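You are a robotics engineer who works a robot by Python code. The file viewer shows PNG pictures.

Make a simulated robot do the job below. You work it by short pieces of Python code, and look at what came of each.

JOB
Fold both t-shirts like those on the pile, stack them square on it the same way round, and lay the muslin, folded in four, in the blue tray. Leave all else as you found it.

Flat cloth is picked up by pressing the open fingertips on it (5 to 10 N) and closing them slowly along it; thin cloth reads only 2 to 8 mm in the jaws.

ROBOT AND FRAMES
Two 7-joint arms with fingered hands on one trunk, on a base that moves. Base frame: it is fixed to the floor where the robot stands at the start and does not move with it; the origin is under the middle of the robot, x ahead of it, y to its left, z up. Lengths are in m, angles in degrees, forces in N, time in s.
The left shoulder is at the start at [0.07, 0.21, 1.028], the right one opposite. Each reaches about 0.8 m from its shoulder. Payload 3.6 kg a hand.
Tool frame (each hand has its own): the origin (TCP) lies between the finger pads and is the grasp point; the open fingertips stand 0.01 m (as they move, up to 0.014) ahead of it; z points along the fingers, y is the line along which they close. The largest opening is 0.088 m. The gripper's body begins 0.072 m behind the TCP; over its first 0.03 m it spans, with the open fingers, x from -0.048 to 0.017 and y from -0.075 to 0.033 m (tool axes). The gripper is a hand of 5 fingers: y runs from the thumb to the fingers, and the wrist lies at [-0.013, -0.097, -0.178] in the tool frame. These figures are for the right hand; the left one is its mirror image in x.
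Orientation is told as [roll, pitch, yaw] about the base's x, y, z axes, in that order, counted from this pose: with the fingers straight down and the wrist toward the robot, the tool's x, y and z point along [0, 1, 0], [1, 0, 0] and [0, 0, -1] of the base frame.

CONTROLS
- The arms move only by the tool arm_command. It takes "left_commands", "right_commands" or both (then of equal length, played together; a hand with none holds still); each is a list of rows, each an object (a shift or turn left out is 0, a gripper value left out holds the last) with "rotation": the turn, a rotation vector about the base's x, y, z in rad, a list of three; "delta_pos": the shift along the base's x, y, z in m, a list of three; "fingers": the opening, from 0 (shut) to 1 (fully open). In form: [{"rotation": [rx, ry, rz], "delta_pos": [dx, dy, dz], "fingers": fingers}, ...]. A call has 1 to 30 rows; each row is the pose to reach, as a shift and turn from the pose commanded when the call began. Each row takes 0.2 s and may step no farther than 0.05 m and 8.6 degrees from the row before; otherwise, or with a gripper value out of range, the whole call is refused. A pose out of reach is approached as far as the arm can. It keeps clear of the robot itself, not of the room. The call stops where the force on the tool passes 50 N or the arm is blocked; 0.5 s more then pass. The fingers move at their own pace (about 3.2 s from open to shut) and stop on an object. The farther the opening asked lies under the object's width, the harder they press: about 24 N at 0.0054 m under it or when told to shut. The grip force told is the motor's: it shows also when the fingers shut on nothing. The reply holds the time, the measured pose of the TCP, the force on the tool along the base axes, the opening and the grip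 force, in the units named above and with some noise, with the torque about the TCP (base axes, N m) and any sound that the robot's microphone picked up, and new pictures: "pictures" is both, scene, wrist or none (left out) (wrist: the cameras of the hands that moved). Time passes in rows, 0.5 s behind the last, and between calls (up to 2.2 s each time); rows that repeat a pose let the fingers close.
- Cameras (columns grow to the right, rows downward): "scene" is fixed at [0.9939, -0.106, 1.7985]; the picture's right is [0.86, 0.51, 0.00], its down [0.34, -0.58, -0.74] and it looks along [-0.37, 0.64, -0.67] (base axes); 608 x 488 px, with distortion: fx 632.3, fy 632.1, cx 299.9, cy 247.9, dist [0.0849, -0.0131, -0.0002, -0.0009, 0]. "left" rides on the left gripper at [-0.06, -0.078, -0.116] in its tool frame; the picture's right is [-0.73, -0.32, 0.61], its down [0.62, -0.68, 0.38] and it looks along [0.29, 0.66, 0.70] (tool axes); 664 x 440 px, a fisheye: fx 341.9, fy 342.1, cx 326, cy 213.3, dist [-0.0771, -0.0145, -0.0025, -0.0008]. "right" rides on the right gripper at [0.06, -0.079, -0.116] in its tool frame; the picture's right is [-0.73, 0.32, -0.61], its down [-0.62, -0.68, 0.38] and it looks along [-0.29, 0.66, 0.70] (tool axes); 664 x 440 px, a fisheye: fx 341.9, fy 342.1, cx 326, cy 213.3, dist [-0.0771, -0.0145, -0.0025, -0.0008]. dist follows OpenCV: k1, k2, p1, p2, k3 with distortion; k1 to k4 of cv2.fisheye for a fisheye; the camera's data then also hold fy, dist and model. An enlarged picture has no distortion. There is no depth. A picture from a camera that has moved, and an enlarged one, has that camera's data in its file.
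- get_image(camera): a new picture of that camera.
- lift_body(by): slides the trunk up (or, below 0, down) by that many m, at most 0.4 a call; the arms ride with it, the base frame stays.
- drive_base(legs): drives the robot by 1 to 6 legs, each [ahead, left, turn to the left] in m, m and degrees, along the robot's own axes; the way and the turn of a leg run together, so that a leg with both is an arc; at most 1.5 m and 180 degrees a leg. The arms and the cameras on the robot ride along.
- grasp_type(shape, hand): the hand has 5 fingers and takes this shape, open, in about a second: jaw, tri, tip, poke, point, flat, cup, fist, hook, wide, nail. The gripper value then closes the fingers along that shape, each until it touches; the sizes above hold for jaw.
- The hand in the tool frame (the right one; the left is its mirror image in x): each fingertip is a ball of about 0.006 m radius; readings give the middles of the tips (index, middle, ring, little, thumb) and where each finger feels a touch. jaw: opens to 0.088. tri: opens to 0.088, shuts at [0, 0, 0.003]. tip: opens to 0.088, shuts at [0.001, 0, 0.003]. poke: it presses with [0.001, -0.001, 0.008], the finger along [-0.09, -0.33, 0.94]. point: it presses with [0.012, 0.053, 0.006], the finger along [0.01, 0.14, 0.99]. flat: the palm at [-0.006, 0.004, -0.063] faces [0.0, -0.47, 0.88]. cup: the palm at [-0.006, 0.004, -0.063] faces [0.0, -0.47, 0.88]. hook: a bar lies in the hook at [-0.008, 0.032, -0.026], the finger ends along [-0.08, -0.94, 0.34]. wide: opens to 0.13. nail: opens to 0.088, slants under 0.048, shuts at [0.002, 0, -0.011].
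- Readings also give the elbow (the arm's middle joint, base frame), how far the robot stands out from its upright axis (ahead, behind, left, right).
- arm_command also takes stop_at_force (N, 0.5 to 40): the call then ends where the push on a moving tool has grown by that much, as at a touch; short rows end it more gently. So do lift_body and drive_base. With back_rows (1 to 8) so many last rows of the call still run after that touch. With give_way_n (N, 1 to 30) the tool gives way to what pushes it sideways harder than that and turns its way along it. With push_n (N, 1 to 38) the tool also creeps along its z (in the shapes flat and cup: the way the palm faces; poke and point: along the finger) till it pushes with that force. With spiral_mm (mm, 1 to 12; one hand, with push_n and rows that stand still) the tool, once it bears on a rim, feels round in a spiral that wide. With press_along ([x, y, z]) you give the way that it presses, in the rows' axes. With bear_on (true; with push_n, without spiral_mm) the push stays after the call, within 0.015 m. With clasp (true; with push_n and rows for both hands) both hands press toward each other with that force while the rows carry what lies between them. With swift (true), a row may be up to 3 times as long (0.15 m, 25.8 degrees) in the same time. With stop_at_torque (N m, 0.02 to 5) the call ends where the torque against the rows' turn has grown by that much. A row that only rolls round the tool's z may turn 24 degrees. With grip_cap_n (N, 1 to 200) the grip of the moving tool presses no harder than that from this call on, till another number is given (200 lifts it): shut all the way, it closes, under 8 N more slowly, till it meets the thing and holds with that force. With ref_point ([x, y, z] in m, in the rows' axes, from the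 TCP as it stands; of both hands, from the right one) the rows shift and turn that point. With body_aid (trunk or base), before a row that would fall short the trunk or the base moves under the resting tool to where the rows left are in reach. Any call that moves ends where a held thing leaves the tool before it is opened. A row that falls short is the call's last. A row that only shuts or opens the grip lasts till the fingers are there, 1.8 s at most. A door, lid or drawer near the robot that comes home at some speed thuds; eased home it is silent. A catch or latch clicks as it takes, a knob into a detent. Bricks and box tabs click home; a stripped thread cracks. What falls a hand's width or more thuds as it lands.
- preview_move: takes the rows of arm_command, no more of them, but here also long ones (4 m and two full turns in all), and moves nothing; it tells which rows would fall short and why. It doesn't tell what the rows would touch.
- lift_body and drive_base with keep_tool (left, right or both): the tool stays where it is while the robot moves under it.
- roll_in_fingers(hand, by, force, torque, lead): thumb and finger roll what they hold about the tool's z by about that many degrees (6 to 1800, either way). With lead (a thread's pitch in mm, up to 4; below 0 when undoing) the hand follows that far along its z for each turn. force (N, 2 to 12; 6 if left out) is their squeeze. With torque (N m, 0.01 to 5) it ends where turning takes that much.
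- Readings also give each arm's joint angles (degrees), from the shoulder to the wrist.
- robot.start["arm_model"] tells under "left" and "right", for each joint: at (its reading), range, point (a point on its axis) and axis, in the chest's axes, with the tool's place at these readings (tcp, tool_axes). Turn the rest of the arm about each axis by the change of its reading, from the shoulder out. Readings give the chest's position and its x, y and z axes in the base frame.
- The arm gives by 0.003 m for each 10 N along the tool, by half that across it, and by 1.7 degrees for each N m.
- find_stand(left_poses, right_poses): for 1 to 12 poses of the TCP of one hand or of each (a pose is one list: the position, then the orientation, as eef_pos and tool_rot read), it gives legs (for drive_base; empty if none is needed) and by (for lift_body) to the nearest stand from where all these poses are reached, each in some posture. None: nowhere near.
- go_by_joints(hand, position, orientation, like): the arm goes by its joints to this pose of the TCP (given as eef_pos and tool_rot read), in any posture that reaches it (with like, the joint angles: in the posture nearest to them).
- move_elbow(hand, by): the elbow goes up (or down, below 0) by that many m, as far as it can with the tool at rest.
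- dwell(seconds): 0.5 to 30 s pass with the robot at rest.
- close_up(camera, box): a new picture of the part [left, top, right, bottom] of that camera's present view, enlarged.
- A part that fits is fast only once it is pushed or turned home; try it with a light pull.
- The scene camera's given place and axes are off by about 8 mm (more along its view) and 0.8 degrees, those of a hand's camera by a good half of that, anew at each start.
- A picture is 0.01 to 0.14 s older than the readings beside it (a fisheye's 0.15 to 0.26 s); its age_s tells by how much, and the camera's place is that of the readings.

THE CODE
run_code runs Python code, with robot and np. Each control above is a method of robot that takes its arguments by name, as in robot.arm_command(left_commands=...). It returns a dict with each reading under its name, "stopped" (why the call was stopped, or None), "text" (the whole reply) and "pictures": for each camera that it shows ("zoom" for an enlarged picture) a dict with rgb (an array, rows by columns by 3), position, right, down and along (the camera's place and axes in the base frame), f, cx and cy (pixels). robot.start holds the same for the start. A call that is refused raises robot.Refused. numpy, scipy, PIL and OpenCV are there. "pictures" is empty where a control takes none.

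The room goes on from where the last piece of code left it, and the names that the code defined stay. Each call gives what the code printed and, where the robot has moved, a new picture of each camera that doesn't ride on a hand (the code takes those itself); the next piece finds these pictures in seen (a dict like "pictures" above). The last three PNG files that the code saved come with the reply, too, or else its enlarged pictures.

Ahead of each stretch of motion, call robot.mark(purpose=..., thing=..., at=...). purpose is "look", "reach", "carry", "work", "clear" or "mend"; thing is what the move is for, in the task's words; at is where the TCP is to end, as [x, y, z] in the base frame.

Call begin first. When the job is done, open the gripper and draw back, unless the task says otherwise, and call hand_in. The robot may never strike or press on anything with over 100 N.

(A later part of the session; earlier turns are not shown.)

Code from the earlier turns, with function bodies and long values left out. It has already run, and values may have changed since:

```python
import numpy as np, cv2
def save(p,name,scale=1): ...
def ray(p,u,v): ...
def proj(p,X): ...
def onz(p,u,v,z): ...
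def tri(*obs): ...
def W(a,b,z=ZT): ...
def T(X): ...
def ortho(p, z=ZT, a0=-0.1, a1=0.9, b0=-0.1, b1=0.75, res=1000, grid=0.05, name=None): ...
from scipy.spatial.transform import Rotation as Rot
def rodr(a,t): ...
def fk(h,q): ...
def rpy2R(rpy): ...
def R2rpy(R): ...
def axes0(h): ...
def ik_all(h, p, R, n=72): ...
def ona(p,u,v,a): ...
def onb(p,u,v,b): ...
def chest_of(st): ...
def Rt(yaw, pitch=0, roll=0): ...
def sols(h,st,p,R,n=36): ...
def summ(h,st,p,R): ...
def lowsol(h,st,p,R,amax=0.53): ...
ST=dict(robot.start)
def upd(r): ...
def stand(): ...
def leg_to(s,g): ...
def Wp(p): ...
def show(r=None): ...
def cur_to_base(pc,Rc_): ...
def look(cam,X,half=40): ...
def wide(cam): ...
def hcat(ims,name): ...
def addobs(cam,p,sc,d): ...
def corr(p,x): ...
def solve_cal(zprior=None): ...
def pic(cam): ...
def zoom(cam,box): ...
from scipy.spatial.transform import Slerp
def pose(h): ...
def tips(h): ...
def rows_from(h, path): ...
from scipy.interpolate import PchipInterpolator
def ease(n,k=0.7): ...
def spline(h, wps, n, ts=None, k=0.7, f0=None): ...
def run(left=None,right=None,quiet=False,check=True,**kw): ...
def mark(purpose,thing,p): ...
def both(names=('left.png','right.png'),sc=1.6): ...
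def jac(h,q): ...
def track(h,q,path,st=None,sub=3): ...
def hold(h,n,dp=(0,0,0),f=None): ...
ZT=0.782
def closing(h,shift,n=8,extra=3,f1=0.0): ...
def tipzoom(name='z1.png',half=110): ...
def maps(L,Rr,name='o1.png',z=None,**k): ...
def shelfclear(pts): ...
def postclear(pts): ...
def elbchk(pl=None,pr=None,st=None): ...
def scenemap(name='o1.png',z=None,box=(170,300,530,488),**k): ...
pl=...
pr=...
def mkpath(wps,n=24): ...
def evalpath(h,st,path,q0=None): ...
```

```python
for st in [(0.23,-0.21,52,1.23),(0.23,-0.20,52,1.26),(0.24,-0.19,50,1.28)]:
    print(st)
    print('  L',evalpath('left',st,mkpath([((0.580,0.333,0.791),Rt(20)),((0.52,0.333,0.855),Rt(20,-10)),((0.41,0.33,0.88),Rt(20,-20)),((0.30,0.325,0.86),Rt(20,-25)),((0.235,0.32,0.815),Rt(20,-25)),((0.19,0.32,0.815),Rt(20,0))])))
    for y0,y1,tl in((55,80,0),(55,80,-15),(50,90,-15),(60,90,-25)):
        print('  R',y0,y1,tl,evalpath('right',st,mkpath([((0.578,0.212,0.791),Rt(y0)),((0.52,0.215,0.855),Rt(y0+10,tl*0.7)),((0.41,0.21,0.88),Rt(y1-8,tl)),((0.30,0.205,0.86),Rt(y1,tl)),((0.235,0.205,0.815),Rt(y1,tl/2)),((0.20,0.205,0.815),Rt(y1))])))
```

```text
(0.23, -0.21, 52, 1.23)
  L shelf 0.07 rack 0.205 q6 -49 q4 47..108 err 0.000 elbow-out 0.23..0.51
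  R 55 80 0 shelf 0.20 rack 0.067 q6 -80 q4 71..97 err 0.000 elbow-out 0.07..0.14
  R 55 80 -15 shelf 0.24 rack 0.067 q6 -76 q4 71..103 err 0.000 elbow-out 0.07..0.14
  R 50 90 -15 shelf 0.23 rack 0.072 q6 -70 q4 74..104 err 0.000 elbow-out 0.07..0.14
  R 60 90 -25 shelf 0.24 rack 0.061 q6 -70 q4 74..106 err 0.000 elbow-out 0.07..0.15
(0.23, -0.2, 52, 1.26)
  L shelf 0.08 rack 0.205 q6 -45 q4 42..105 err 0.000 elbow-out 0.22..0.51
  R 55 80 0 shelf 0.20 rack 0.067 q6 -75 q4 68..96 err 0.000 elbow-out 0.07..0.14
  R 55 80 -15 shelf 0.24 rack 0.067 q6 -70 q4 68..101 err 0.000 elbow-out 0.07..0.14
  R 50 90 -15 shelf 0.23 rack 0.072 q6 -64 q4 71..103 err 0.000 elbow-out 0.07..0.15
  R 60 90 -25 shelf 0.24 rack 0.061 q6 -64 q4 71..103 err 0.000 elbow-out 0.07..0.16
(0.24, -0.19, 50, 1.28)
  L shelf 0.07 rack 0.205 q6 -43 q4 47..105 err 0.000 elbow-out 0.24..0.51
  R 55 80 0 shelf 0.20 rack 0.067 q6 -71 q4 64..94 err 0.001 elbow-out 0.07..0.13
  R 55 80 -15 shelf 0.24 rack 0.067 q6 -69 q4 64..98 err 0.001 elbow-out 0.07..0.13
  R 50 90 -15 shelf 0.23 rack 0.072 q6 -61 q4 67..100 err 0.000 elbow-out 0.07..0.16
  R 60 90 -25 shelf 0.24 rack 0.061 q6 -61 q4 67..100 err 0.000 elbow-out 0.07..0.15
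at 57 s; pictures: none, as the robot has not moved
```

```python
def track_base(h,q,p,R,s0,s1,n=10):
    out=[]
    for t in np.linspace(0,1,n+1)[1:]:
        st=tuple(np.array(s0)*(1-t)+np.array(s1)*t); o=track(h,q,[(p,R,None)],st=st)[0]; q=o[0]; out.append(o)
    print(h,'base move: shelf %.3f rack %.3f q6 %.0f err %.4f'%(min(shelfclear(x[1]) for x in out),min(postclear(x[1]) for x in out),min(x[0][5] for x in out),max(x[2] for x in out)),np.round(q),np.round(out[-1][1][3],2))
    return q
G=(0.24,-0.21,51,1.258)
pl=spline('left',[((0.36,0.33,0.865),Rt(62,-15),0.36)],7); pr=spline('right',[((0.515,0.19,0.865),Rt(72,-12),0.36)],7)
elbchk(pl,pr)
s0=stand(); s0h=(s0[0],s0[1],s0[2],G[3])
ql=track('left',ST['left_joint angles'],pl)[-1][0]; qr=track('right',ST['right_joint angles'],pr)[-1][0]
ql=track_base('left',ql,pl[-1][0],pl[-1][1],s0,s0h); qr=track_base('right',qr,pr[-1][0],pr[-1][1],s0,s0h)
ql=track_base('left',ql,pl[-1][0],pl[-1][1],s0h,G); qr=track_base('right',qr,pr[-1][0],pr[-1][1],s0h,G)
print(evalpath('left',G,mkpath([(pl[-1][0],pl[-1][1]),((0.56,0.333,0.83),Rt(22)),((0.580,0.333,0.791),Rt(20)),((0.52,0.333,0.855),Rt(20,-10)),((0.41,0.33,0.88),Rt(20,-20)),((0.30,0.325,0.86),Rt(20,-25)),((0.235,0.32,0.815),Rt(20,-25)),((0.19,0.32,0.815),Rt(20,0))]),ql))
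print(evalpath('right',G,mkpath([(pr[-1][0],pr[-1][1]),((0.578,0.212,0.791),Rt(50)),((0.52,0.215,0.855),Rt(60,-7)),((0.41,0.21,0.88),Rt(72,-10)),((0.30,0.205,0.86),Rt(80,-10)),((0.235,0.205,0.815),Rt(80,-5))]),qr))
```

```text
left shelf 0.145 rack 0.332 q6 min -74 q4 83..111 err 0.0002 end q [ 31.   2. -49.  83.   2. -55.  29.] elb [0.06 0.02 0.98] wr [0.28 0.21 1.01]
right shelf 0.260 rack 0.109 q6 min -69 q4 129..133 err 0.0001 end q [-14.  12.  -4. 129. -10. -69.  27.] elb [ 0.53 -0.22  0.93] wr [0.49 0.06 1.02]
left base move: shelf 0.145 rack 0.332 q6 -54 err 0.0000 [ 30.   1. -50.  78.   0. -50.  30.] [0.06 0.02 1.  ]
right base move: shelf 0.260 rack 0.119 q6 -69 err 0.0000 [-16.  12.  -4. 124. -12. -63.  28.] [ 0.52 -0.22  0.96]
left base move: shelf 0.145 rack 0.332 q6 -60 err 0.0000 [  1.  34. -23. 113.  -6. -60.  50.] [0.01 0.1  1.  ]
right base move: shelf 0.260 rack 0.119 q6 -63 err 0.0000 [  7.  -2. -34. 101. -10. -60.  15.] [ 0.46 -0.22  0.96]
shelf 0.07 rack 0.205 q6 -60 q4 46..113 err 0.000 elbow-out 0.24..0.51
shelf 0.23 rack 0.071 q6 -66 q4 71..101 err 0.000 elbow-out 0.07..0.18
at 57 s; pictures: none, as the robot has not moved
```

```python
mark('reach','orange t-shirt',(0.578,0.212,0.81))
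r=run(left=pl,right=pr,quiet=True)
r=upd(robot.drive_base(legs=[leg_to(stand(),G[:3])],keep_tool='both')); show(r)
r=upd(robot.lift_body(by=round(G[3]-stand()[3],3),keep_tool='both')); show(r)
L,Rr=both(); maps(L,Rr,a0=0.15,a1=0.68,b0=0.1,b1=0.45,res=1300)
```

```text
stopped: None t 65.2
left [0.3575 0.3301 0.8647] [ -0.3 -14.8  62.1] F [ 0.7  1.5 -0.3] w 0.0313 g 0.0 elb [0.01 0.11 0.97] q [  2  36 -23 118  -3 -66  49]
right [0.513  0.1902 0.8645] [ -0.1 -11.8  72.1] F [-0.2 -1.  -0.6] w 0.0309 g 0.0 elb [ 0.47 -0.22  0.93] q [  8  -2 -34 106  -9 -66  14]
stand [ 0.236 -0.21  51.5    1.228] out [0.54, 0.27, 0.46, 0.27]
stopped: None t 66.4
left [0.3579 0.3297 0.8647] [ -0.3 -14.8  62.1] F [-0.1  1.3 -0.4] w 0.0313 g 0.0 elb [0.01 0.1  1.  ] q [  1  34 -24 114  -6 -61  51]
right [0.5135 0.1901 0.8643] [ -0.1 -11.7  72.1] F [-0.1 -1.1  0. ] w 0.0309 g 0.1 elb [ 0.47 -0.23  0.96] q [  6  -1 -34 102 -10 -61  16]
stand [ 0.236 -0.21  51.5    1.257] out [0.54, 0.27, 0.45, 0.27]
at 66 s; pictures: scene, left.png, right.png, o1.png
```

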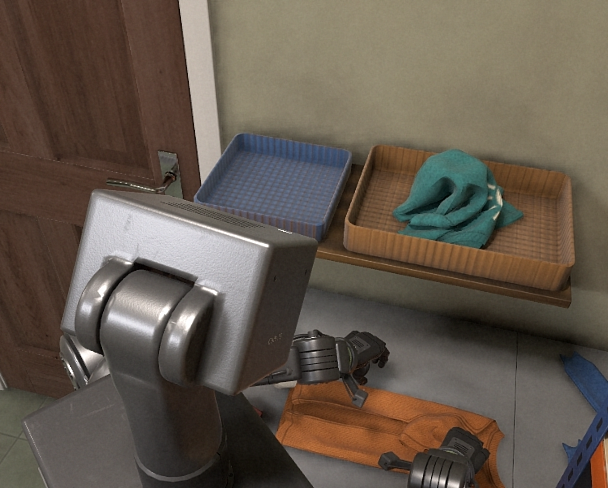

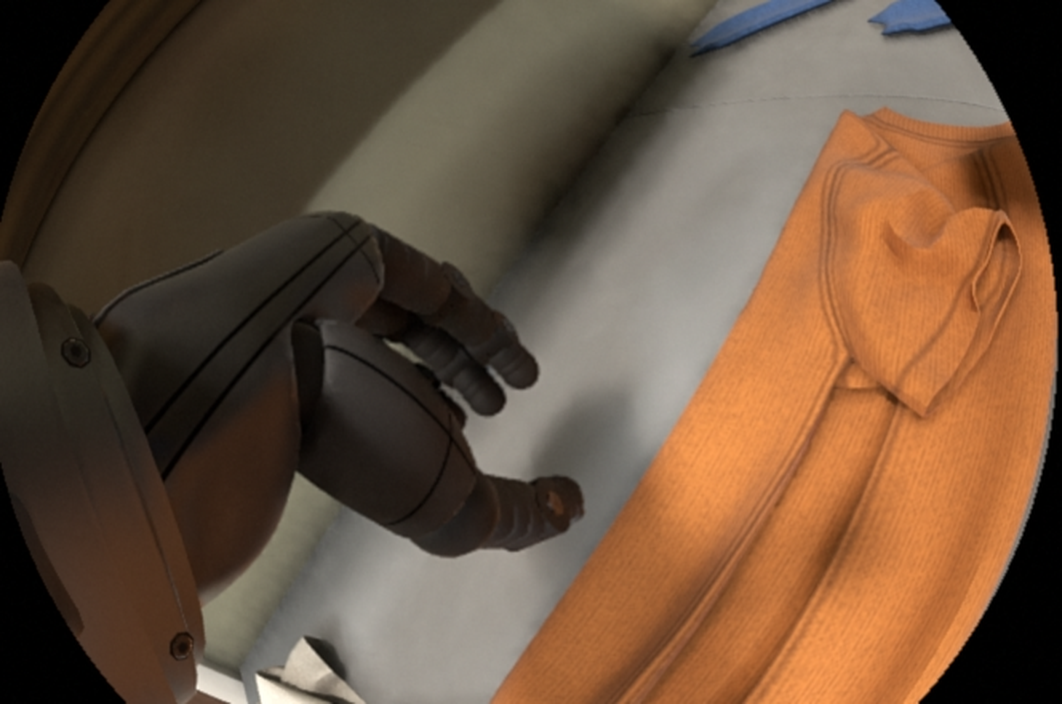

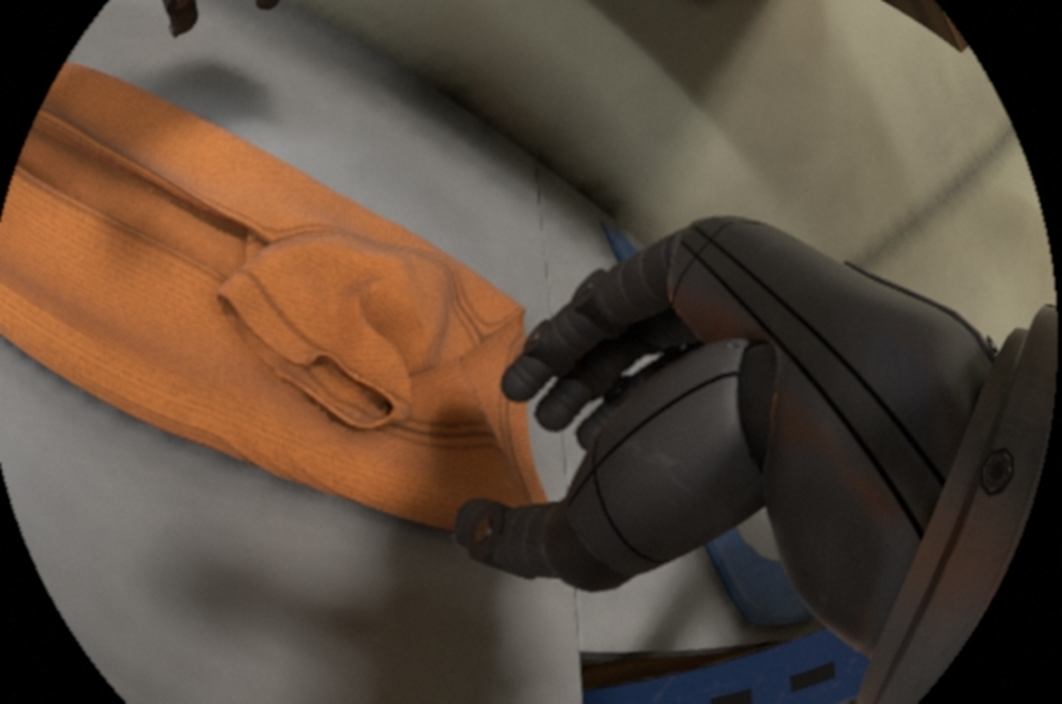

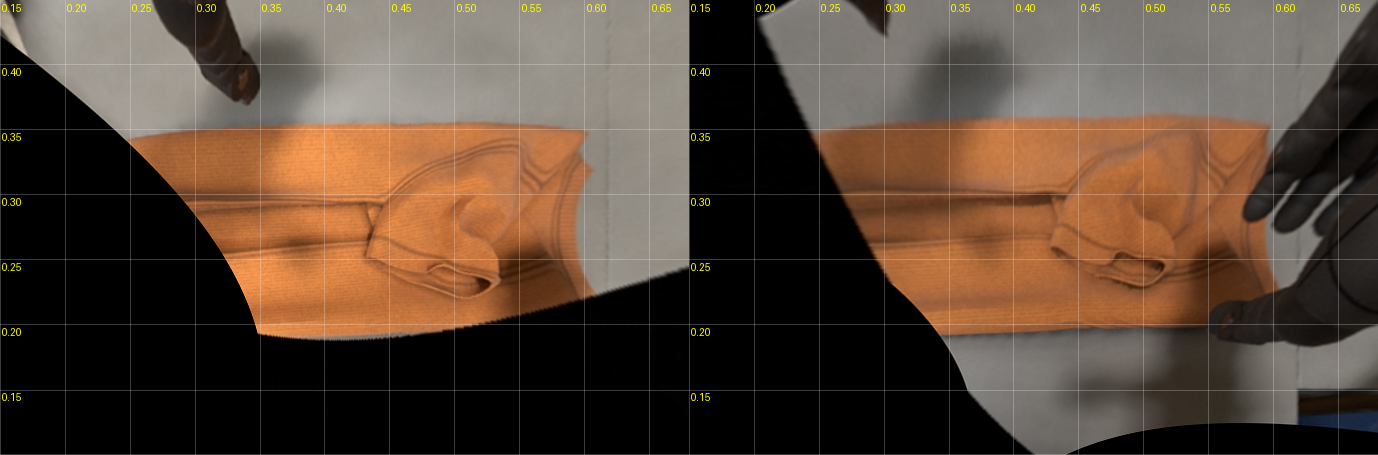

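```python
mark('reach','orange t-shirt',(0.579,0.212,0.795))
pl=spline('left',[((0.50,0.345,0.86),Rt(32,-6),None),((0.577,0.334,0.83),Rt(18),None),((0.582,0.334,0.806),Rt(18),None)],13,ts=[0.5,0.82,1])
pr=spline('right',[((0.555,0.20,0.86),Rt(62,-5),None),((0.578,0.211,0.83),Rt(55),None),((0.579,0.212,0.806),Rt(55),None)],13,ts=[0.5,0.82,1])
elbchk(pl,pr)
r=run(left=pl,right=pr)
r=run(left=hold('left',6,(0,0,-0.005)),right=hold('right',6,(0,0,-0.005)),push_n=6,check=False)
print(np.round(tips('left'),4),np.round(tips('right'),4))
tipzoom()
```

```text
left shelf 0.080 rack 0.207 q6 min -60 q4 45..111 err 0.0000 end q [ 47.   9. -49.  45.  47. -42. -12.] elb [0.24 0.17 1.06] wr [0.49 0.32 0.98]
right shelf 0.225 rack 0.066 q6 min -69 q4 77..101 err 0.0002 end q [ 18.  -8. -25.  77. -15. -63.  26.] elb [ 0.47 -0.16  0.98] wr [0.53 0.13 0.98]
stopped: None t 70.3
left [0.5832 0.3336 0.8067] [ 0.  -0.1 18.1] F [ 0.1  0.2 -0.2] w 0.0313 g 0.0 elb [0.24 0.18 1.06] q [ 45  10 -48  50  44 -44 -10]
right [0.5789 0.2121 0.8062] [ 0.  -0.2 54.9] F [-0.6 -0.3  0.6] w 0.0309 g 0.2 elb [ 0.51 -0.17  0.98] q [ 21   0 -37  79  -9 -65  36]
stand [ 0.236 -0.21  51.5    1.258] out [0.7, 0.27, 0.32, 0.27]
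stopped: None t 72.1
left [0.5839 0.3336 0.7934] [ 0.   0.  18.1] F [-0.2 -0.1  5.3] w 0.0299 g 0.0 elb [0.25 0.17 1.06] q [ 46   8 -48  44  46 -41 -13]
right [0.5795 0.2119 0.7916] [ 0.1 -0.6 54.9] F [ 0.4 -0.5  7.1] w 0.0318 g 0.0 elb [ 0.51 -0.17  0.98] q [ 21  -1 -37  76 -10 -62  37]
stand [ 0.236 -0.21  51.5    1.258] out [0.7, 0.27, 0.31, 0.27]
[[0.6055 0.3358 0.7896]
 [0.6024 0.3489 0.7904]
 [0.5975 0.3624 0.792 ]
 [0.5948 0.3752 0.8038]
 [0.5613 0.3263 0.7906]] [[0.5884 0.2335 0.7892]
 [0.5992 0.2235 0.7888]
 [0.6104 0.2164 0.7916]
 [0.6234 0.2106 0.8023]
 [0.5673 0.1933 0.7895]]
at 72 s; pictures: scene, z1.png
```

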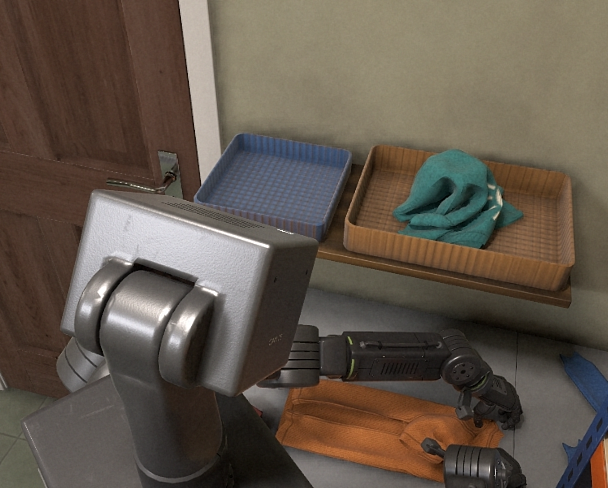

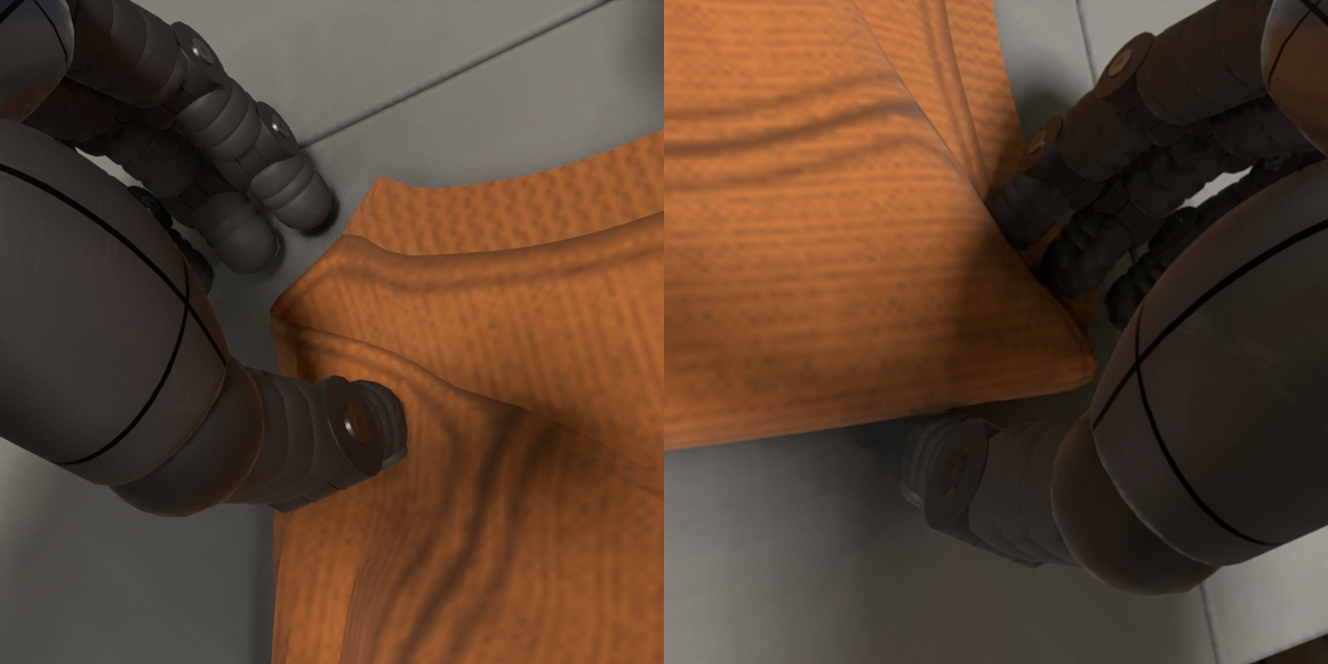

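```python
mark('work','orange t-shirt',(0.56,0.218,0.83))
r=run(left=closing('left',(-0.0135,-0.0045,0),n=7),right=closing('right',(0.006,0.009,0),n=7),push_n=6,check=False)
pl=spline('left',[((0.565,0.330,0.812),Rt(18,-2),None),((0.545,0.331,0.836),Rt(20,-6),None)],5); pr=spline('right',[((0.580,0.220,0.811),Rt(56,-1),None),((0.560,0.218,0.836),Rt(58,-4),None)],5)
elbchk(pl,pr)
r=run(left=pl,right=pr)
tipzoom(half=170)
```

```text
stopped: None t 74.8
left [0.5697 0.3287 0.7909] [-0.1 -0.3 18.1] F [-0.8 -0.6  7.9] w 0.0026 g 24.1 elb [0.22 0.17 1.05] q [ 43  11 -48  50  44 -42 -10]
right [0.5858 0.2206 0.7921] [ 0.1 -0.5 54.8] F [ 1.2 -1.3  7.2] w 0.0031 g 23.7 elb [ 0.51 -0.16  0.99] q [ 23  -2 -36  73  -9 -61  37]
stand [ 0.236 -0.21  51.5    1.258] out [0.67, 0.27, 0.33, 0.27]
left shelf 0.101 rack 0.211 q6 min -45 q4 51..69 err 0.0001 end q [ 38.  20. -45.  69.  40. -45.  -2.] elb [0.17 0.18 1.04] wr [0.43 0.3  1.  ]
right shelf 0.227 rack 0.062 q6 min -66 q4 73..84 err 0.0002 end q [ 21.  -1. -38.  84. -10. -66.  35.] elb [ 0.51 -0.17  0.98] wr [0.51 0.12 1.01]
stopped: None t 77.3
left [0.5448 0.3312 0.8321] [ 0.2 -5.8 19.8] F [ 0.5  0.4 -0.7] w 0.0002 g 23.9 elb [0.17 0.18 1.03] q [ 36  21 -45  72  39 -45  -1]
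right [0.56   0.2178 0.8333] [-0.2 -3.5 58.2] F [ 0.2 -0.8 -0.3] w 0.002 g 24.0 elb [ 0.52 -0.17  0.98] q [ 22   2 -42  85  -8 -68  38]
stand [ 0.236 -0.21  51.5    1.258] out [0.66, 0.27, 0.38, 0.28]
at 77 s; pictures: scene, z1.png
```

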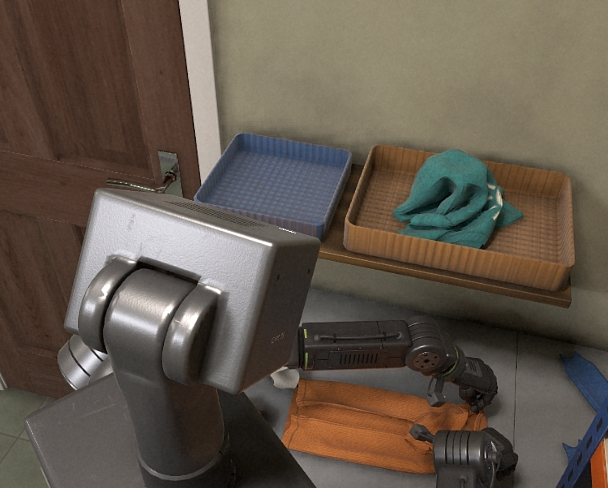

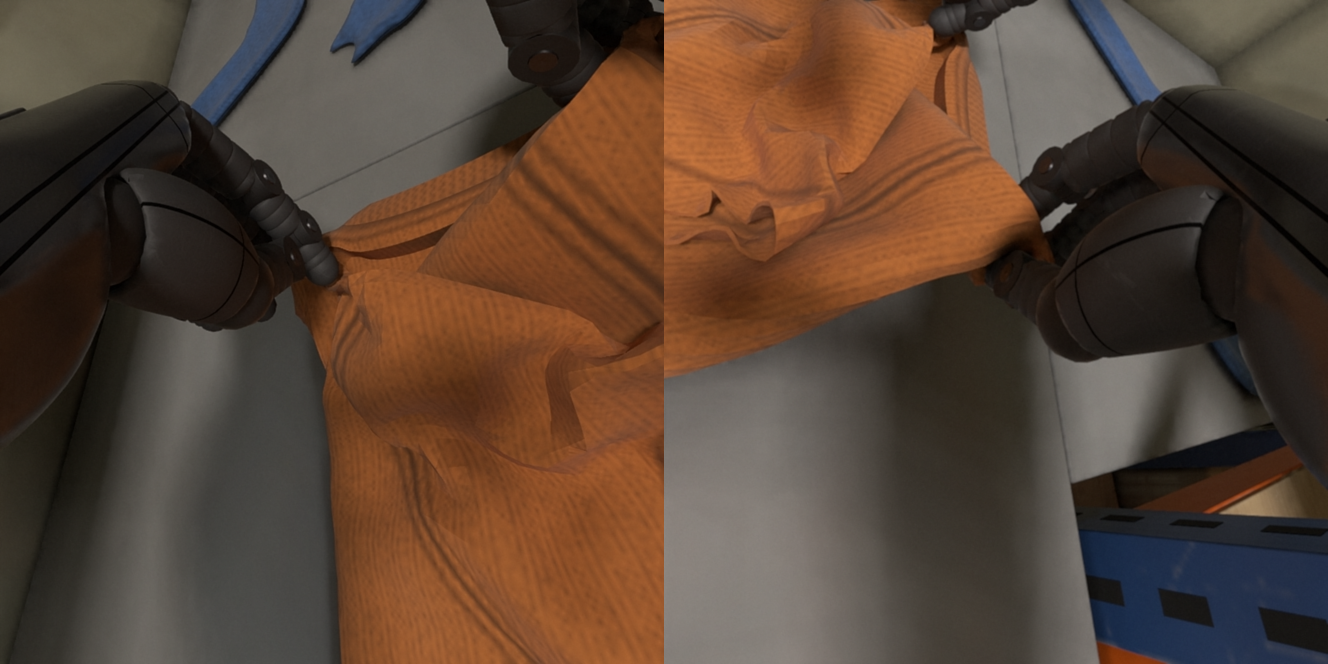

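```python
zs_=scenemap(box=(260,350,520,488),a0=0.15,a1=0.65,b0=0.12,b1=0.45,res=2200,name='o2.png')
mark('work','orange t-shirt',(0.29,0.215,0.85))
pl=spline('left',[((0.49,0.331,0.875),Rt(20,-14),None),((0.41,0.331,0.892),Rt(20,-22),None),((0.335,0.329,0.872),Rt(20,-27),None),((0.295,0.328,0.850),Rt(20,-28),None)],16,ts=[0.25,0.55,0.83,1])
pr=spline('right',[((0.495,0.216,0.875),Rt(64,-8),None),((0.405,0.214,0.892),Rt(72,-10),None),((0.32,0.212,0.872),Rt(78,-10),None),((0.275,0.211,0.850),Rt(80,-8),None)],16,ts=[0.25,0.55,0.83,1])
elbchk(pl,pr)
r=run(left=pl,right=pr)
L,Rr=both()
```

```text
left shelf 0.083 rack 0.232 q6 min -44 q4 71..104 err 0.0001 end q [ 12.  70. -55. 100.  61.   9.  -2.] elb [-0.08  0.18  1.14] wr [0.13 0.28 0.96]
right shelf 0.219 rack 0.092 q6 min -73 q4 84..98 err 0.0001 end q [ 13. -15. -66.  84. -24. -68.  42.] elb [ 0.41 -0.16  0.98] wr [0.27 0.09 1.01]
stopped: None t 81.8
left [0.2956 0.328  0.8497] [ -0.1 -28.1  20.1] F [ 0.6  1.1 -2.3] w 0.0002 g 24.3 elb [-0.08  0.18  1.13] q [  6  70 -48 102  58   8  -2]
right [0.2747 0.2111 0.8496] [ 0.3 -7.9 79.8] F [ 0.2 -0.5 -0.7] w 0.0003 g 24.1 elb [ 0.49 -0.1   1.01] q [ 34 -10 -88  85  -7 -74  66]
stand [ 0.236 -0.21  51.5    1.258] out [0.49, 0.27, 0.56, 0.27]
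at 83 s; pictures: scene, o2.png, left.png, right.png
```

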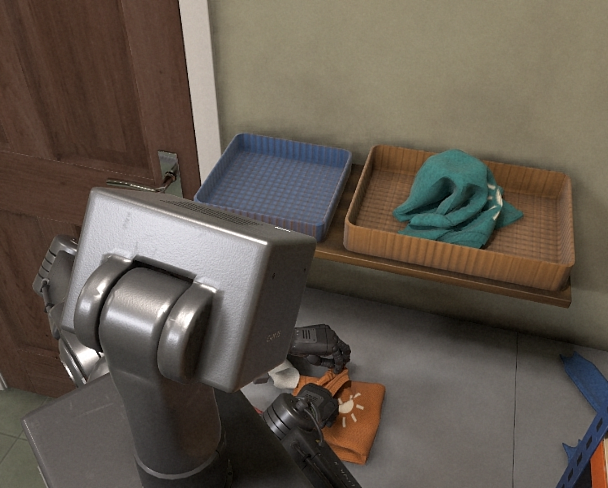

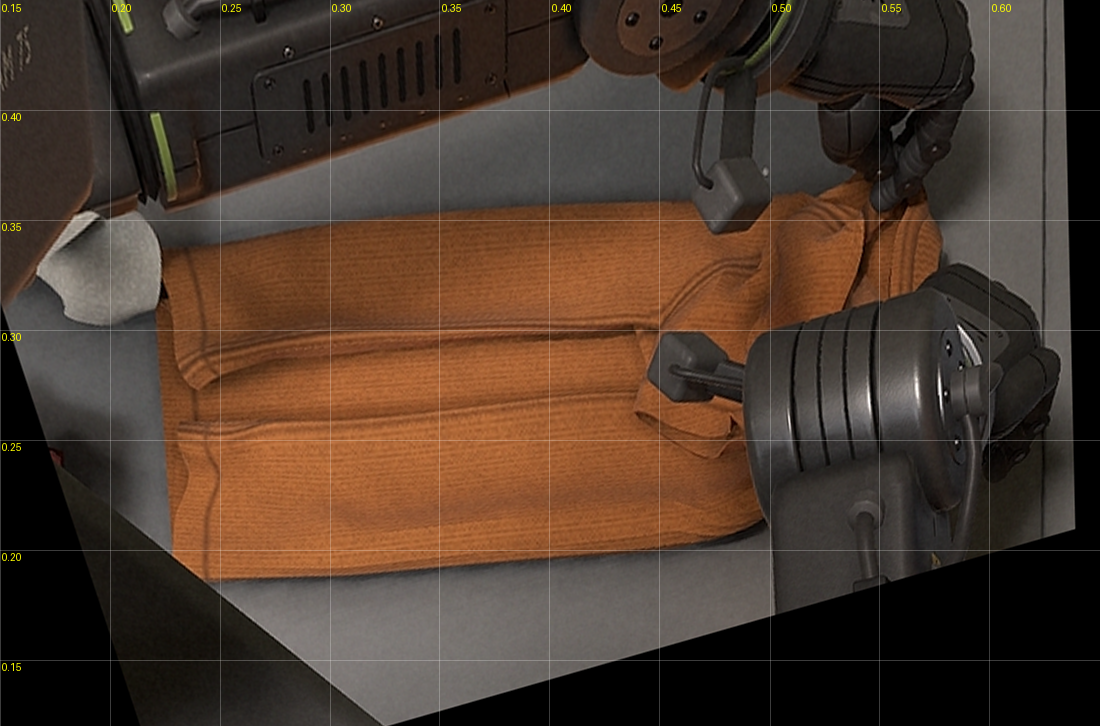

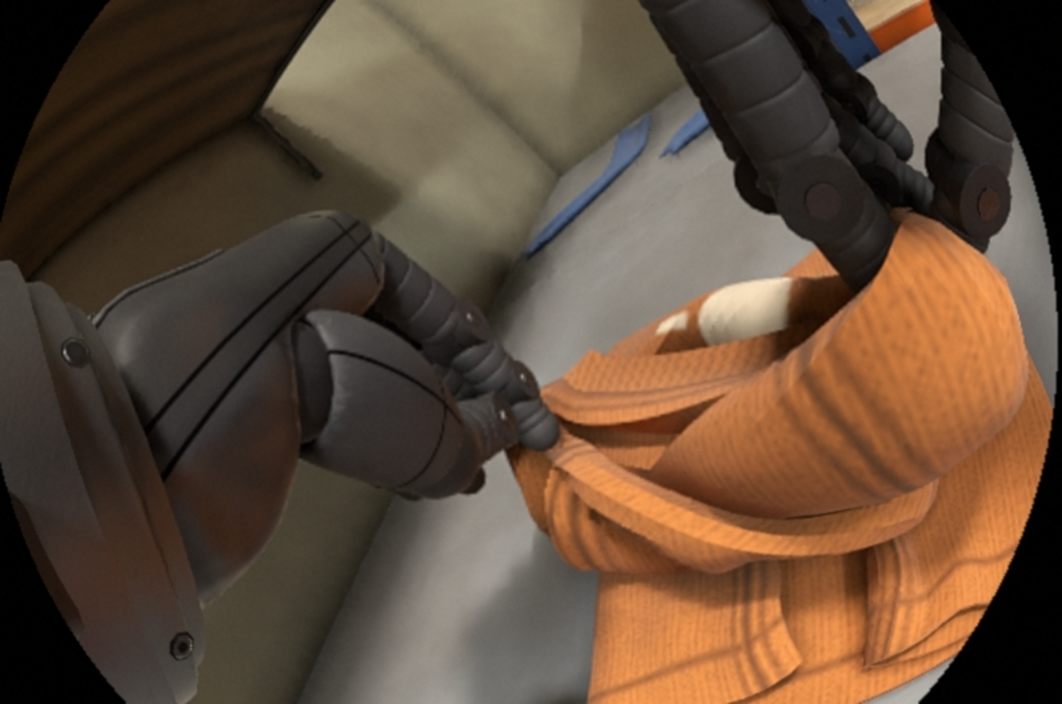

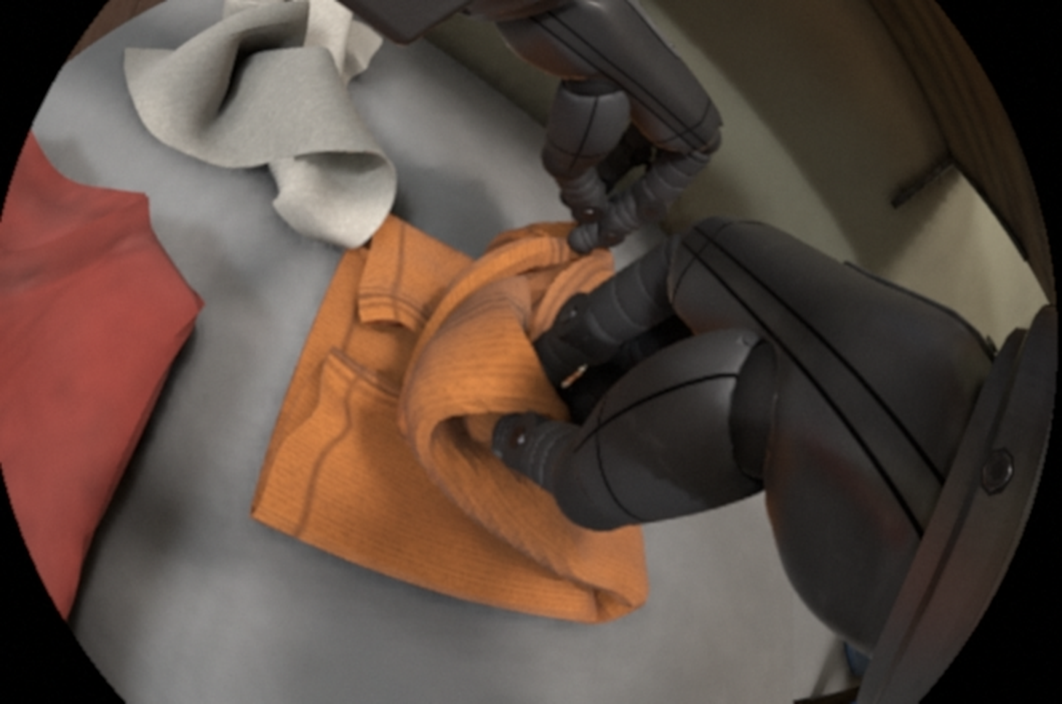

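```python
zs_=zoom('scene',[270,340,410,480]); save(zs_,'z1.png')
hcat([ortho(zs_,z=ZT+0.008,a0=0.15,a1=0.5,b0=0.12,b1=0.42,res=2000),ortho(Rr,z=ZT+0.004,a0=0.15,a1=0.5,b0=0.12,b1=0.42,res=2000)],'o1.png')
tipzoom('z2.png',half=170)
```

```text
at 86 s; pictures: z1.png, o1.png, z2.png
```

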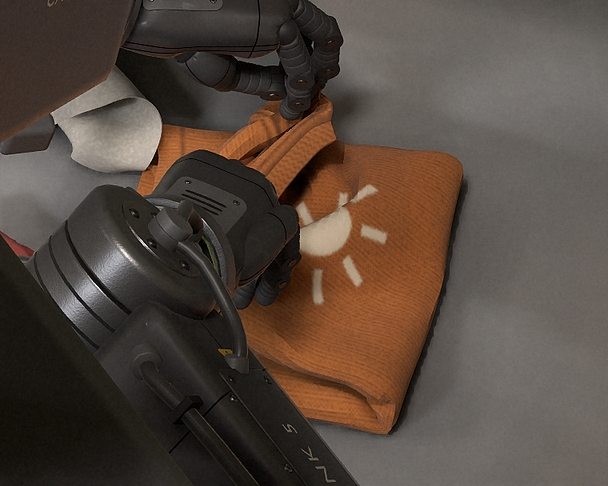

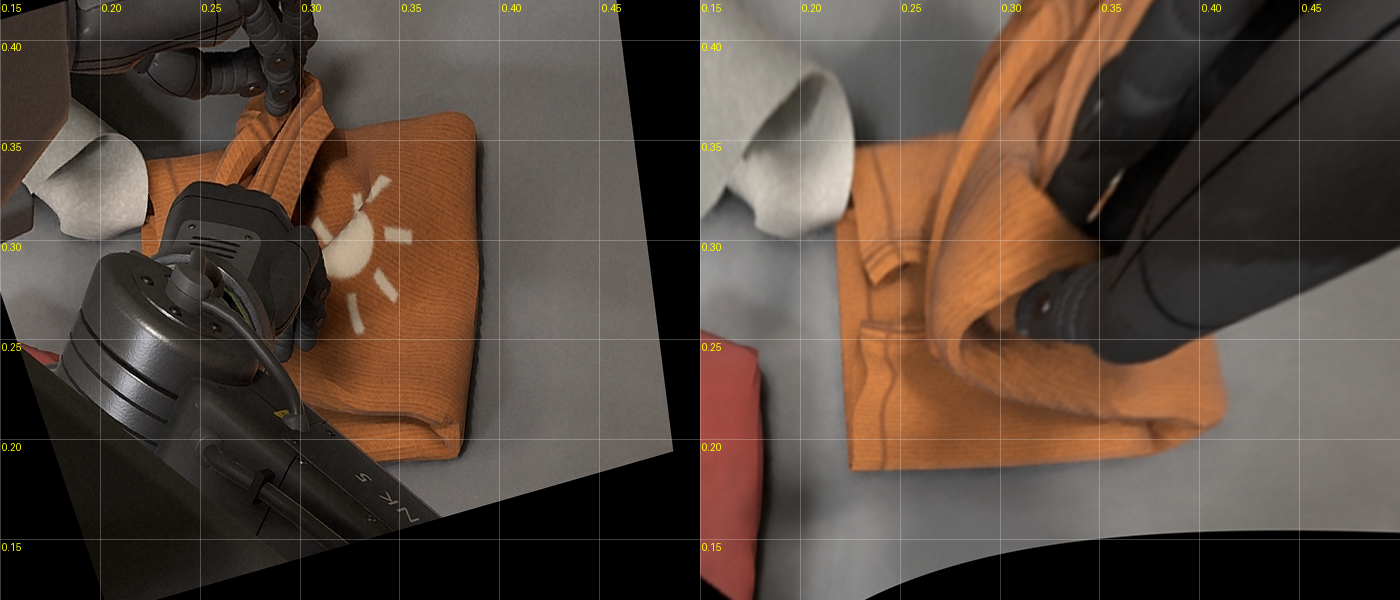

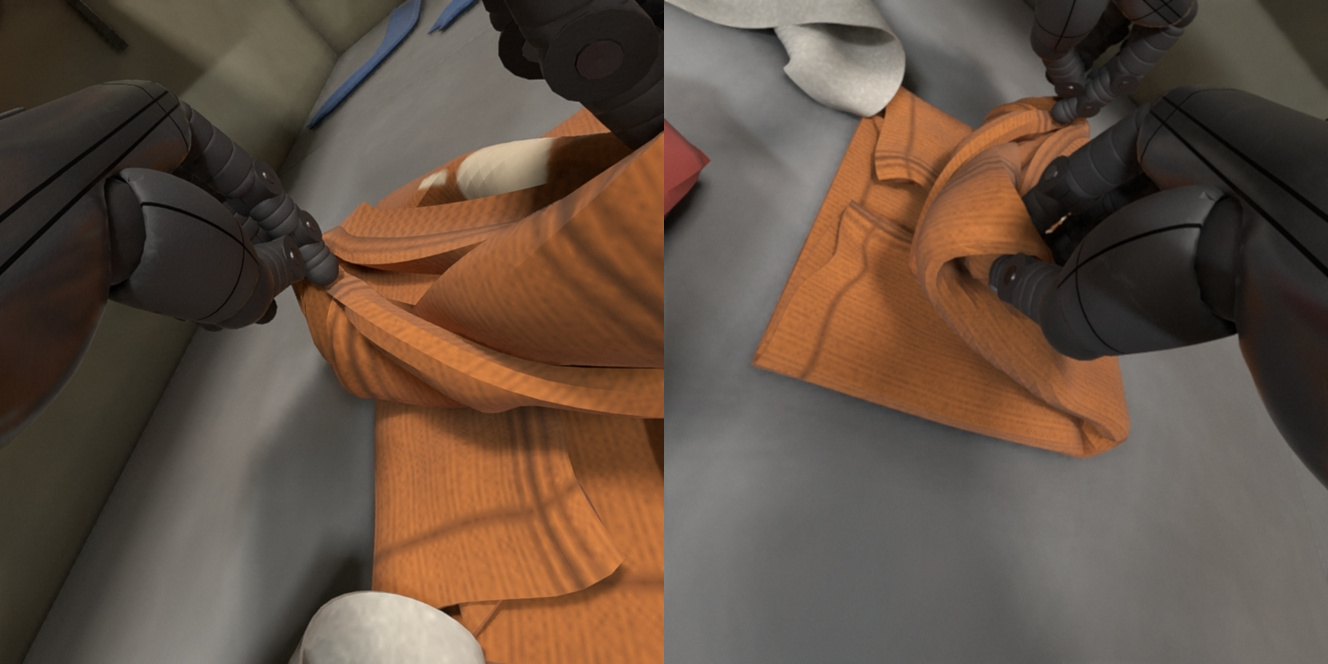

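```python
def Rb(th,R): return Rot.from_euler('y',th,degrees=True).as_matrix()@R
def Ra(th,R): return Rot.from_euler('x',th,degrees=True).as_matrix()@R
mark('mend','orange t-shirt',(0.29,0.207,0.825))
pl=spline('left',[((0.36,0.329,0.915),Rt(20,-32),None),((0.435,0.330,0.938),Rt(20,-36),None)],9)
pr=spline('right',[((0.35,0.212,0.915),Rb(-12,Rt(80,-10)),None),((0.43,0.214,0.940),Rb(-22,Rt(78,-12)),None)],9)
elbchk(pl,pr)
r=run(left=pl,right=pr)
L,Rr=both(); zs_=zoom('scene',[270,340,450,488]); save(zs_,'z1.png')
```

```text
left shelf 0.091 rack 0.345 q6 min -18 q4 101..108 err 0.0000 end q [ 10.  44. -27. 105.  49. -18.  -5.] elb [-0.    0.15  1.04] wr [0.26 0.28 1.02]
right shelf 0.215 rack 0.137 q6 min -81 q4 85..102 err 0.0002 end q [ 22.  -3. -62. 102. -26. -80.  26.] elb [ 0.49 -0.16  0.98] wr [0.36 0.08 1.08]
stopped: None t 88.6
left [0.4348 0.3297 0.9383] [ -0.1 -36.1  20.3] F [ 0.6  1.7 -2.8] w 0.0002 g 24.1 elb [-0.    0.15  1.03] q [  8  44 -25 107  47 -20  -5]
right [0.4299 0.214  0.9403] [-22.4 -15.7  83.6] F [-0.7 -0.7 -0.4] w 0.0003 g 24.0 elb [ 0.58 -0.01  1.25] q [  92   -8 -125  104   26  -81  100]
stand [ 0.236 -0.21  51.5    1.257] out [0.57, 0.27, 0.49, 0.27]
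at 89 s; pictures: scene, left.png, right.png, z1.png
```

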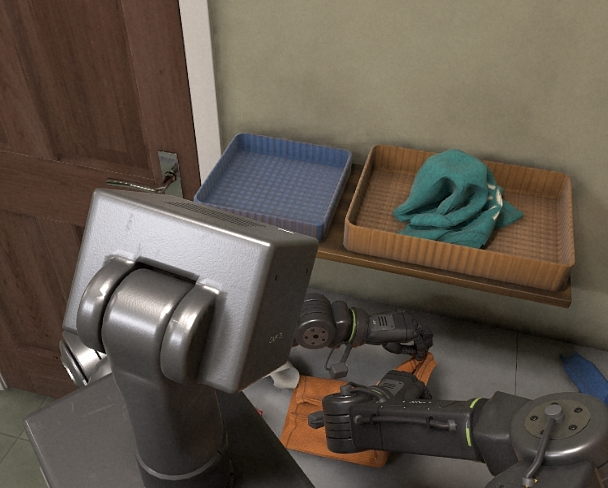

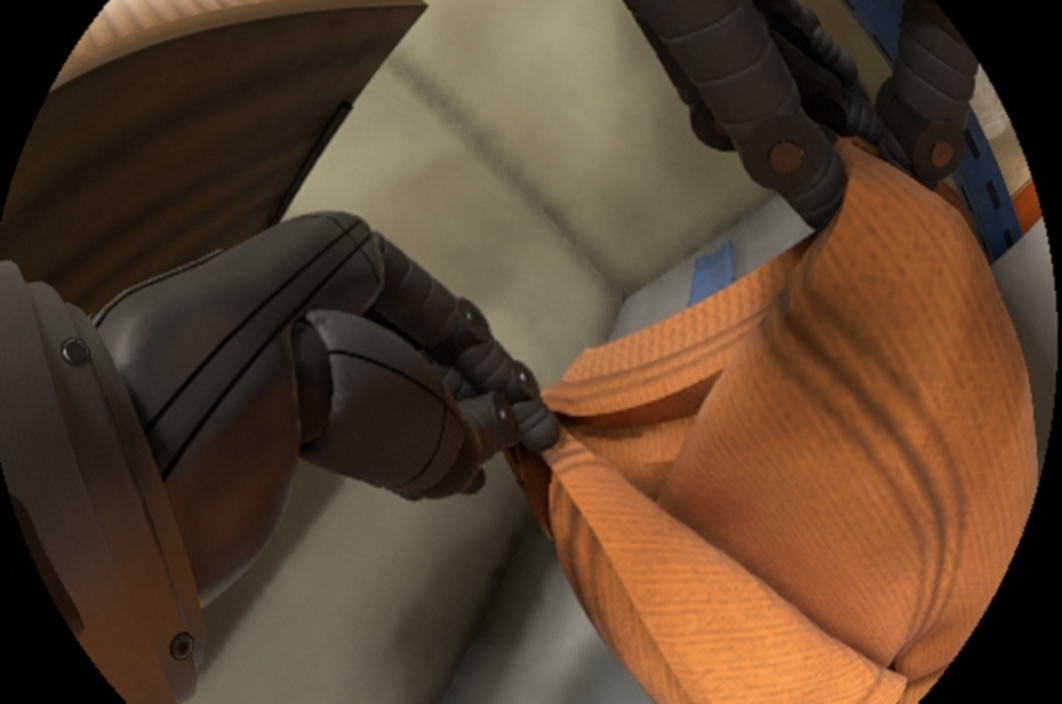

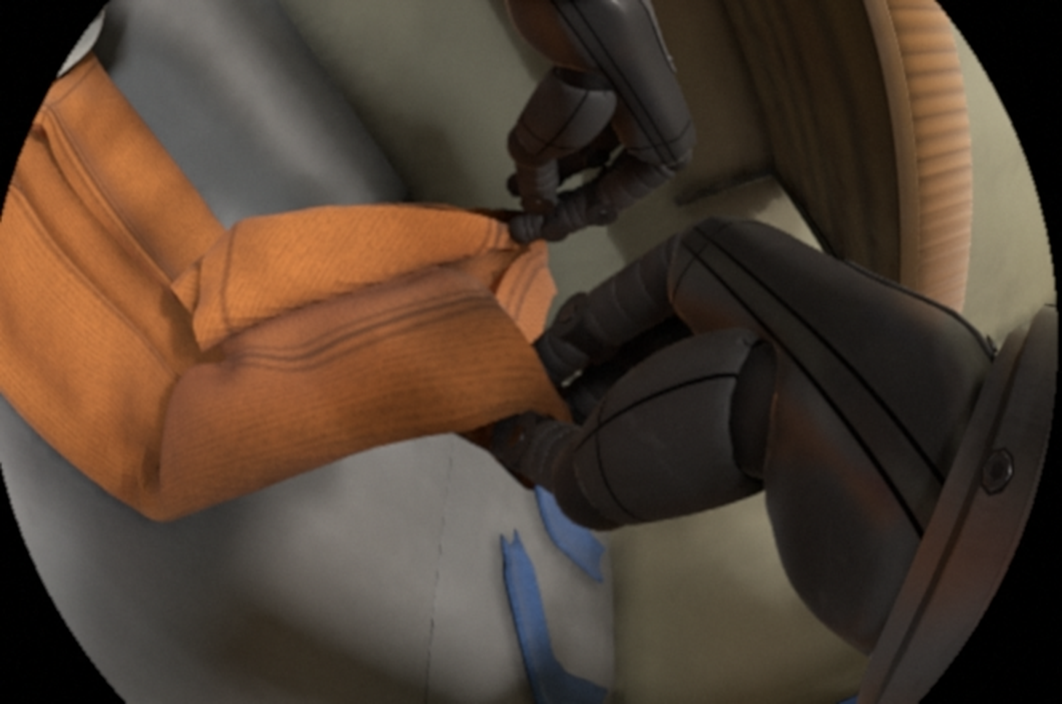

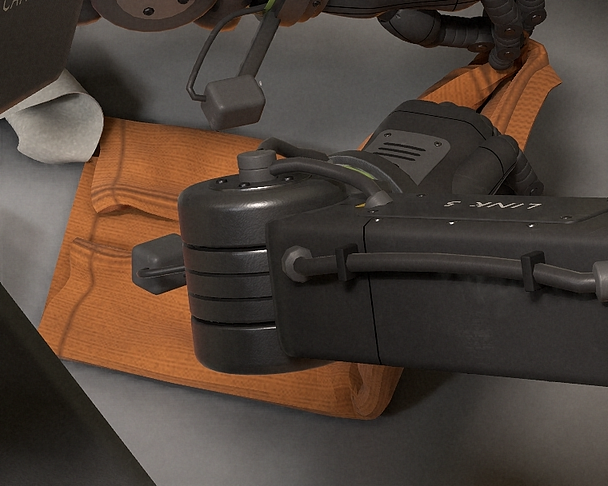

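```python
print(r['text'])
for p,R,f in pr[::2]:
    so=sols('right',stand(),p,R,72)
    so=[x for x in so if x[1][5]<0]
    print(np.round(p,3),[(int(x[0]),tuple(np.round(x[2],2)),int(x[1][5])) for x in so][::2])
zz=zoom('right',[364,140,664,440]); save(zz,'z1.png')
zz=zoom('scene',[400,330,608,488]); save(zz,'z2.png')
zz=zoom('left',[450,0,664,200]); save(zz,'z3.png')
```

```text
clock: 88.6
left_eef_pos: [0.8291, 0.5841, 0.9383]
left_tool_rot: [-0.1, -36.1, 35.8]
left_force: [0.1, 1.8, -2.8]
left_wrist_torque: [0.06, -0.27, -0.23]
left_grip_width: 0.0002
left_finger_force: 24.1
left_shape: jaw
left_fingertips: [[-0.0044, -0.0031, 0.0001], [0.0116, 0.0099, 0.0048], [0.0231, -0.0003, -0.0002], [0.0361, 0.0024, -0.0099], [0.002, 0.0079, -0.0029]]
left_joint angles: [7.8, 43.8, -24.9, 107.0, 47.3, -19.9, -4.7]
left_elbow: [0.454, 0.292, 1.033]
right_eef_pos: [0.8553, 0.4713, 0.9403]
right_tool_rot: [-22.4, -15.7, 99.1]
right_force: [-0.5, -0.9, -0.4]
right_wrist_torque: [0.14, 0.0, -0.02]
right_grip_width: 0.0003
right_finger_force: 24.0
right_shape: jaw
right_fingertips: [[0.0071, 0.0094, 0.0041], [-0.0095, 0.0033, 0.0024], [-0.0233, 0.001, -0.0004], [-0.0354, 0.003, -0.0101], [0.0022, 0.0035, -0.0011]]
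right_joint angles: [91.5, -8.5, -125.4, 103.6, 26.5, -81.1, 100.1]
right_elbow: [1.059, 0.298, 1.248]
left joints allow a turn about the tool's z of: [10.0, -50.0]
right joints allow a turn about the tool's z of: [10.0, -70.0]
trunk travel left (down, up): [-0.794, 0.146]
robot x, y, heading: [0.7816, 0.0109, 67.0]
stands out: [0.57, 0.27, 0.49, 0.27]
chest position: [0.7839, 0.0159, 1.2569]
chest axes: [[0.3917, 0.9201, -0.0024], [-0.9201, 0.3917, -0.0014], [-0.0004, 0.0028, 1.0]]
[0.282 0.211 0.858] [(-150, (np.float64(0.5), np.float64(0.0), np.float64(1.18)), -66), (-140, (np.float64(0.51), np.float64(-0.01), np.float64(1.15)), -69), (-130, (np.float64(0.52), np.float64(-0.02), np.float64(1.13)), -71), (-120, (np.float64(0.52), np.float64(-0.04), np.float64(1.1)), -73), (-110, (np.float64(0.52), np.float64(-0.05), np.float64(1.07)), -75), (-100, (np.float64(0.51), np.float64(-0.07), np.float64(1.05)), -75), (-90, (np.float64(0.5), np.float64(-0.09), np.float64(1.03)), -75), (-80, (np.float64(0.48), np.float64(-0.11), np.float64(1.01)), -75), (-70, (np.float64(0.46), np.float64(-0.13), np.float64(0.99)), -73), (-60, (np.float64(0.44), np.float64(-0.15), np.float64(0.98)), -72), (-49, (np.float64(0.41), np.float64(-0.16), np.float64(0.98)), -69), (-40, (np.float64(0.38), np.float64(-0.18), np.float64(0.98)), -66), (-29, (np.float64(0.35), np.float64(-0.19), np.float64(0.98)), -63)]
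[0.311 0.211 0.889] [(-155, (np.float64(0.51), np.float64(0.01), np.float64(1.22)), -68), (-145, (np.float64(0.52), np.float64(0.0), np.float64(1.19)), -72), (-135, (np.float64(0.54), np.float64(-0.01), np.float64(1.16)), -75), (-125, (np.float64(0.54), np.float64(-0.02), np.float64(1.13)), -78), (-115, (np.float64(0.54), np.float64(-0.04), np.float64(1.11)), -80), (-75, (np.float64(0.49), np.float64(-0.11), np.float64(1.01)), -80), (-65, (np.float64(0.47), np.float64(-0.13), np.float64(0.99)), -79), (-55, (np.float64(0.44), np.float64(-0.15), np.float64(0.98)), -76), (-45, (np.float64(0.41), np.float64(-0.17), np.float64(0.98)), -74), (-35, (np.float64(0.38), np.float64(-0.18), np.float64(0.98)), -70), (-24, (np.float64(0.35), np.float64(-0.19), np.float64(0.98)), -66)]
[0.355 0.212 0.917] [(-160, (np.float64(0.52), np.float64(0.01), np.float64(1.26)), -70), (-150, (np.float64(0.54), np.float64(0.0), np.float64(1.24)), -74), (-140, (np.float64(0.55), np.float64(-0.0), np.float64(1.21)), -78), (-49, (np.float64(0.45), np.float64(-0.15), np.float64(0.98)), -80), (-40, (np.float64(0.42), np.float64(-0.17), np.float64(0.97)), -76), (-29, (np.float64(0.39), np.float64(-0.18), np.float64(0.97)), -72), (-20, (np.float64(0.35), np.float64(-0.19), np.float64(0.98)), -68)]
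[0.401 0.213 0.934] [(-170, (np.float64(0.51), np.float64(0.01), np.float64(1.31)), -68), (-160, (np.float64(0.53), np.float64(0.01), np.float64(1.28)), -72), (-150, (np.float64(0.56), np.float64(-0.0), np.float64(1.25)), -77), (-140, (np.float64(0.57), np.float64(-0.01), np.float64(1.22)), -80), (-40, (np.float64(0.44), np.float64(-0.17), np.float64(0.97)), -77), (-29, (np.float64(0.41), np.float64(-0.18), np.float64(0.97)), -73), (-20, (np.float64(0.37), np.float64(-0.19), np.float64(0.97)), -68)]
[0.43  0.214 0.94 ] [(-170, (np.float64(0.52), np.float64(0.01), np.float64(1.31)), -69), (-160, (np.float64(0.54), np.float64(0.0), np.float64(1.29)), -74), (-150, (np.float64(0.57), np.float64(-0.01), np.float64(1.26)), -78), (-49, (np.float64(0.49), np.float64(-0.16), np.float64(0.98)), -80), (-40, (np.float64(0.46), np.float64(-0.17), np.float64(0.97)), -76), (-29, (np.float64(0.42), np.float64(-0.18), np.float64(0.97)), -72), (-20, (np.float64(0.38), np.float64(-0.19), np.float64(0.97)), -67), (-10, (np.float64(0.35), np.float64(-0.19), np.float64(0.98)), -62)]
at 89 s; pictures: z1.png, z2.png, z3.png
```

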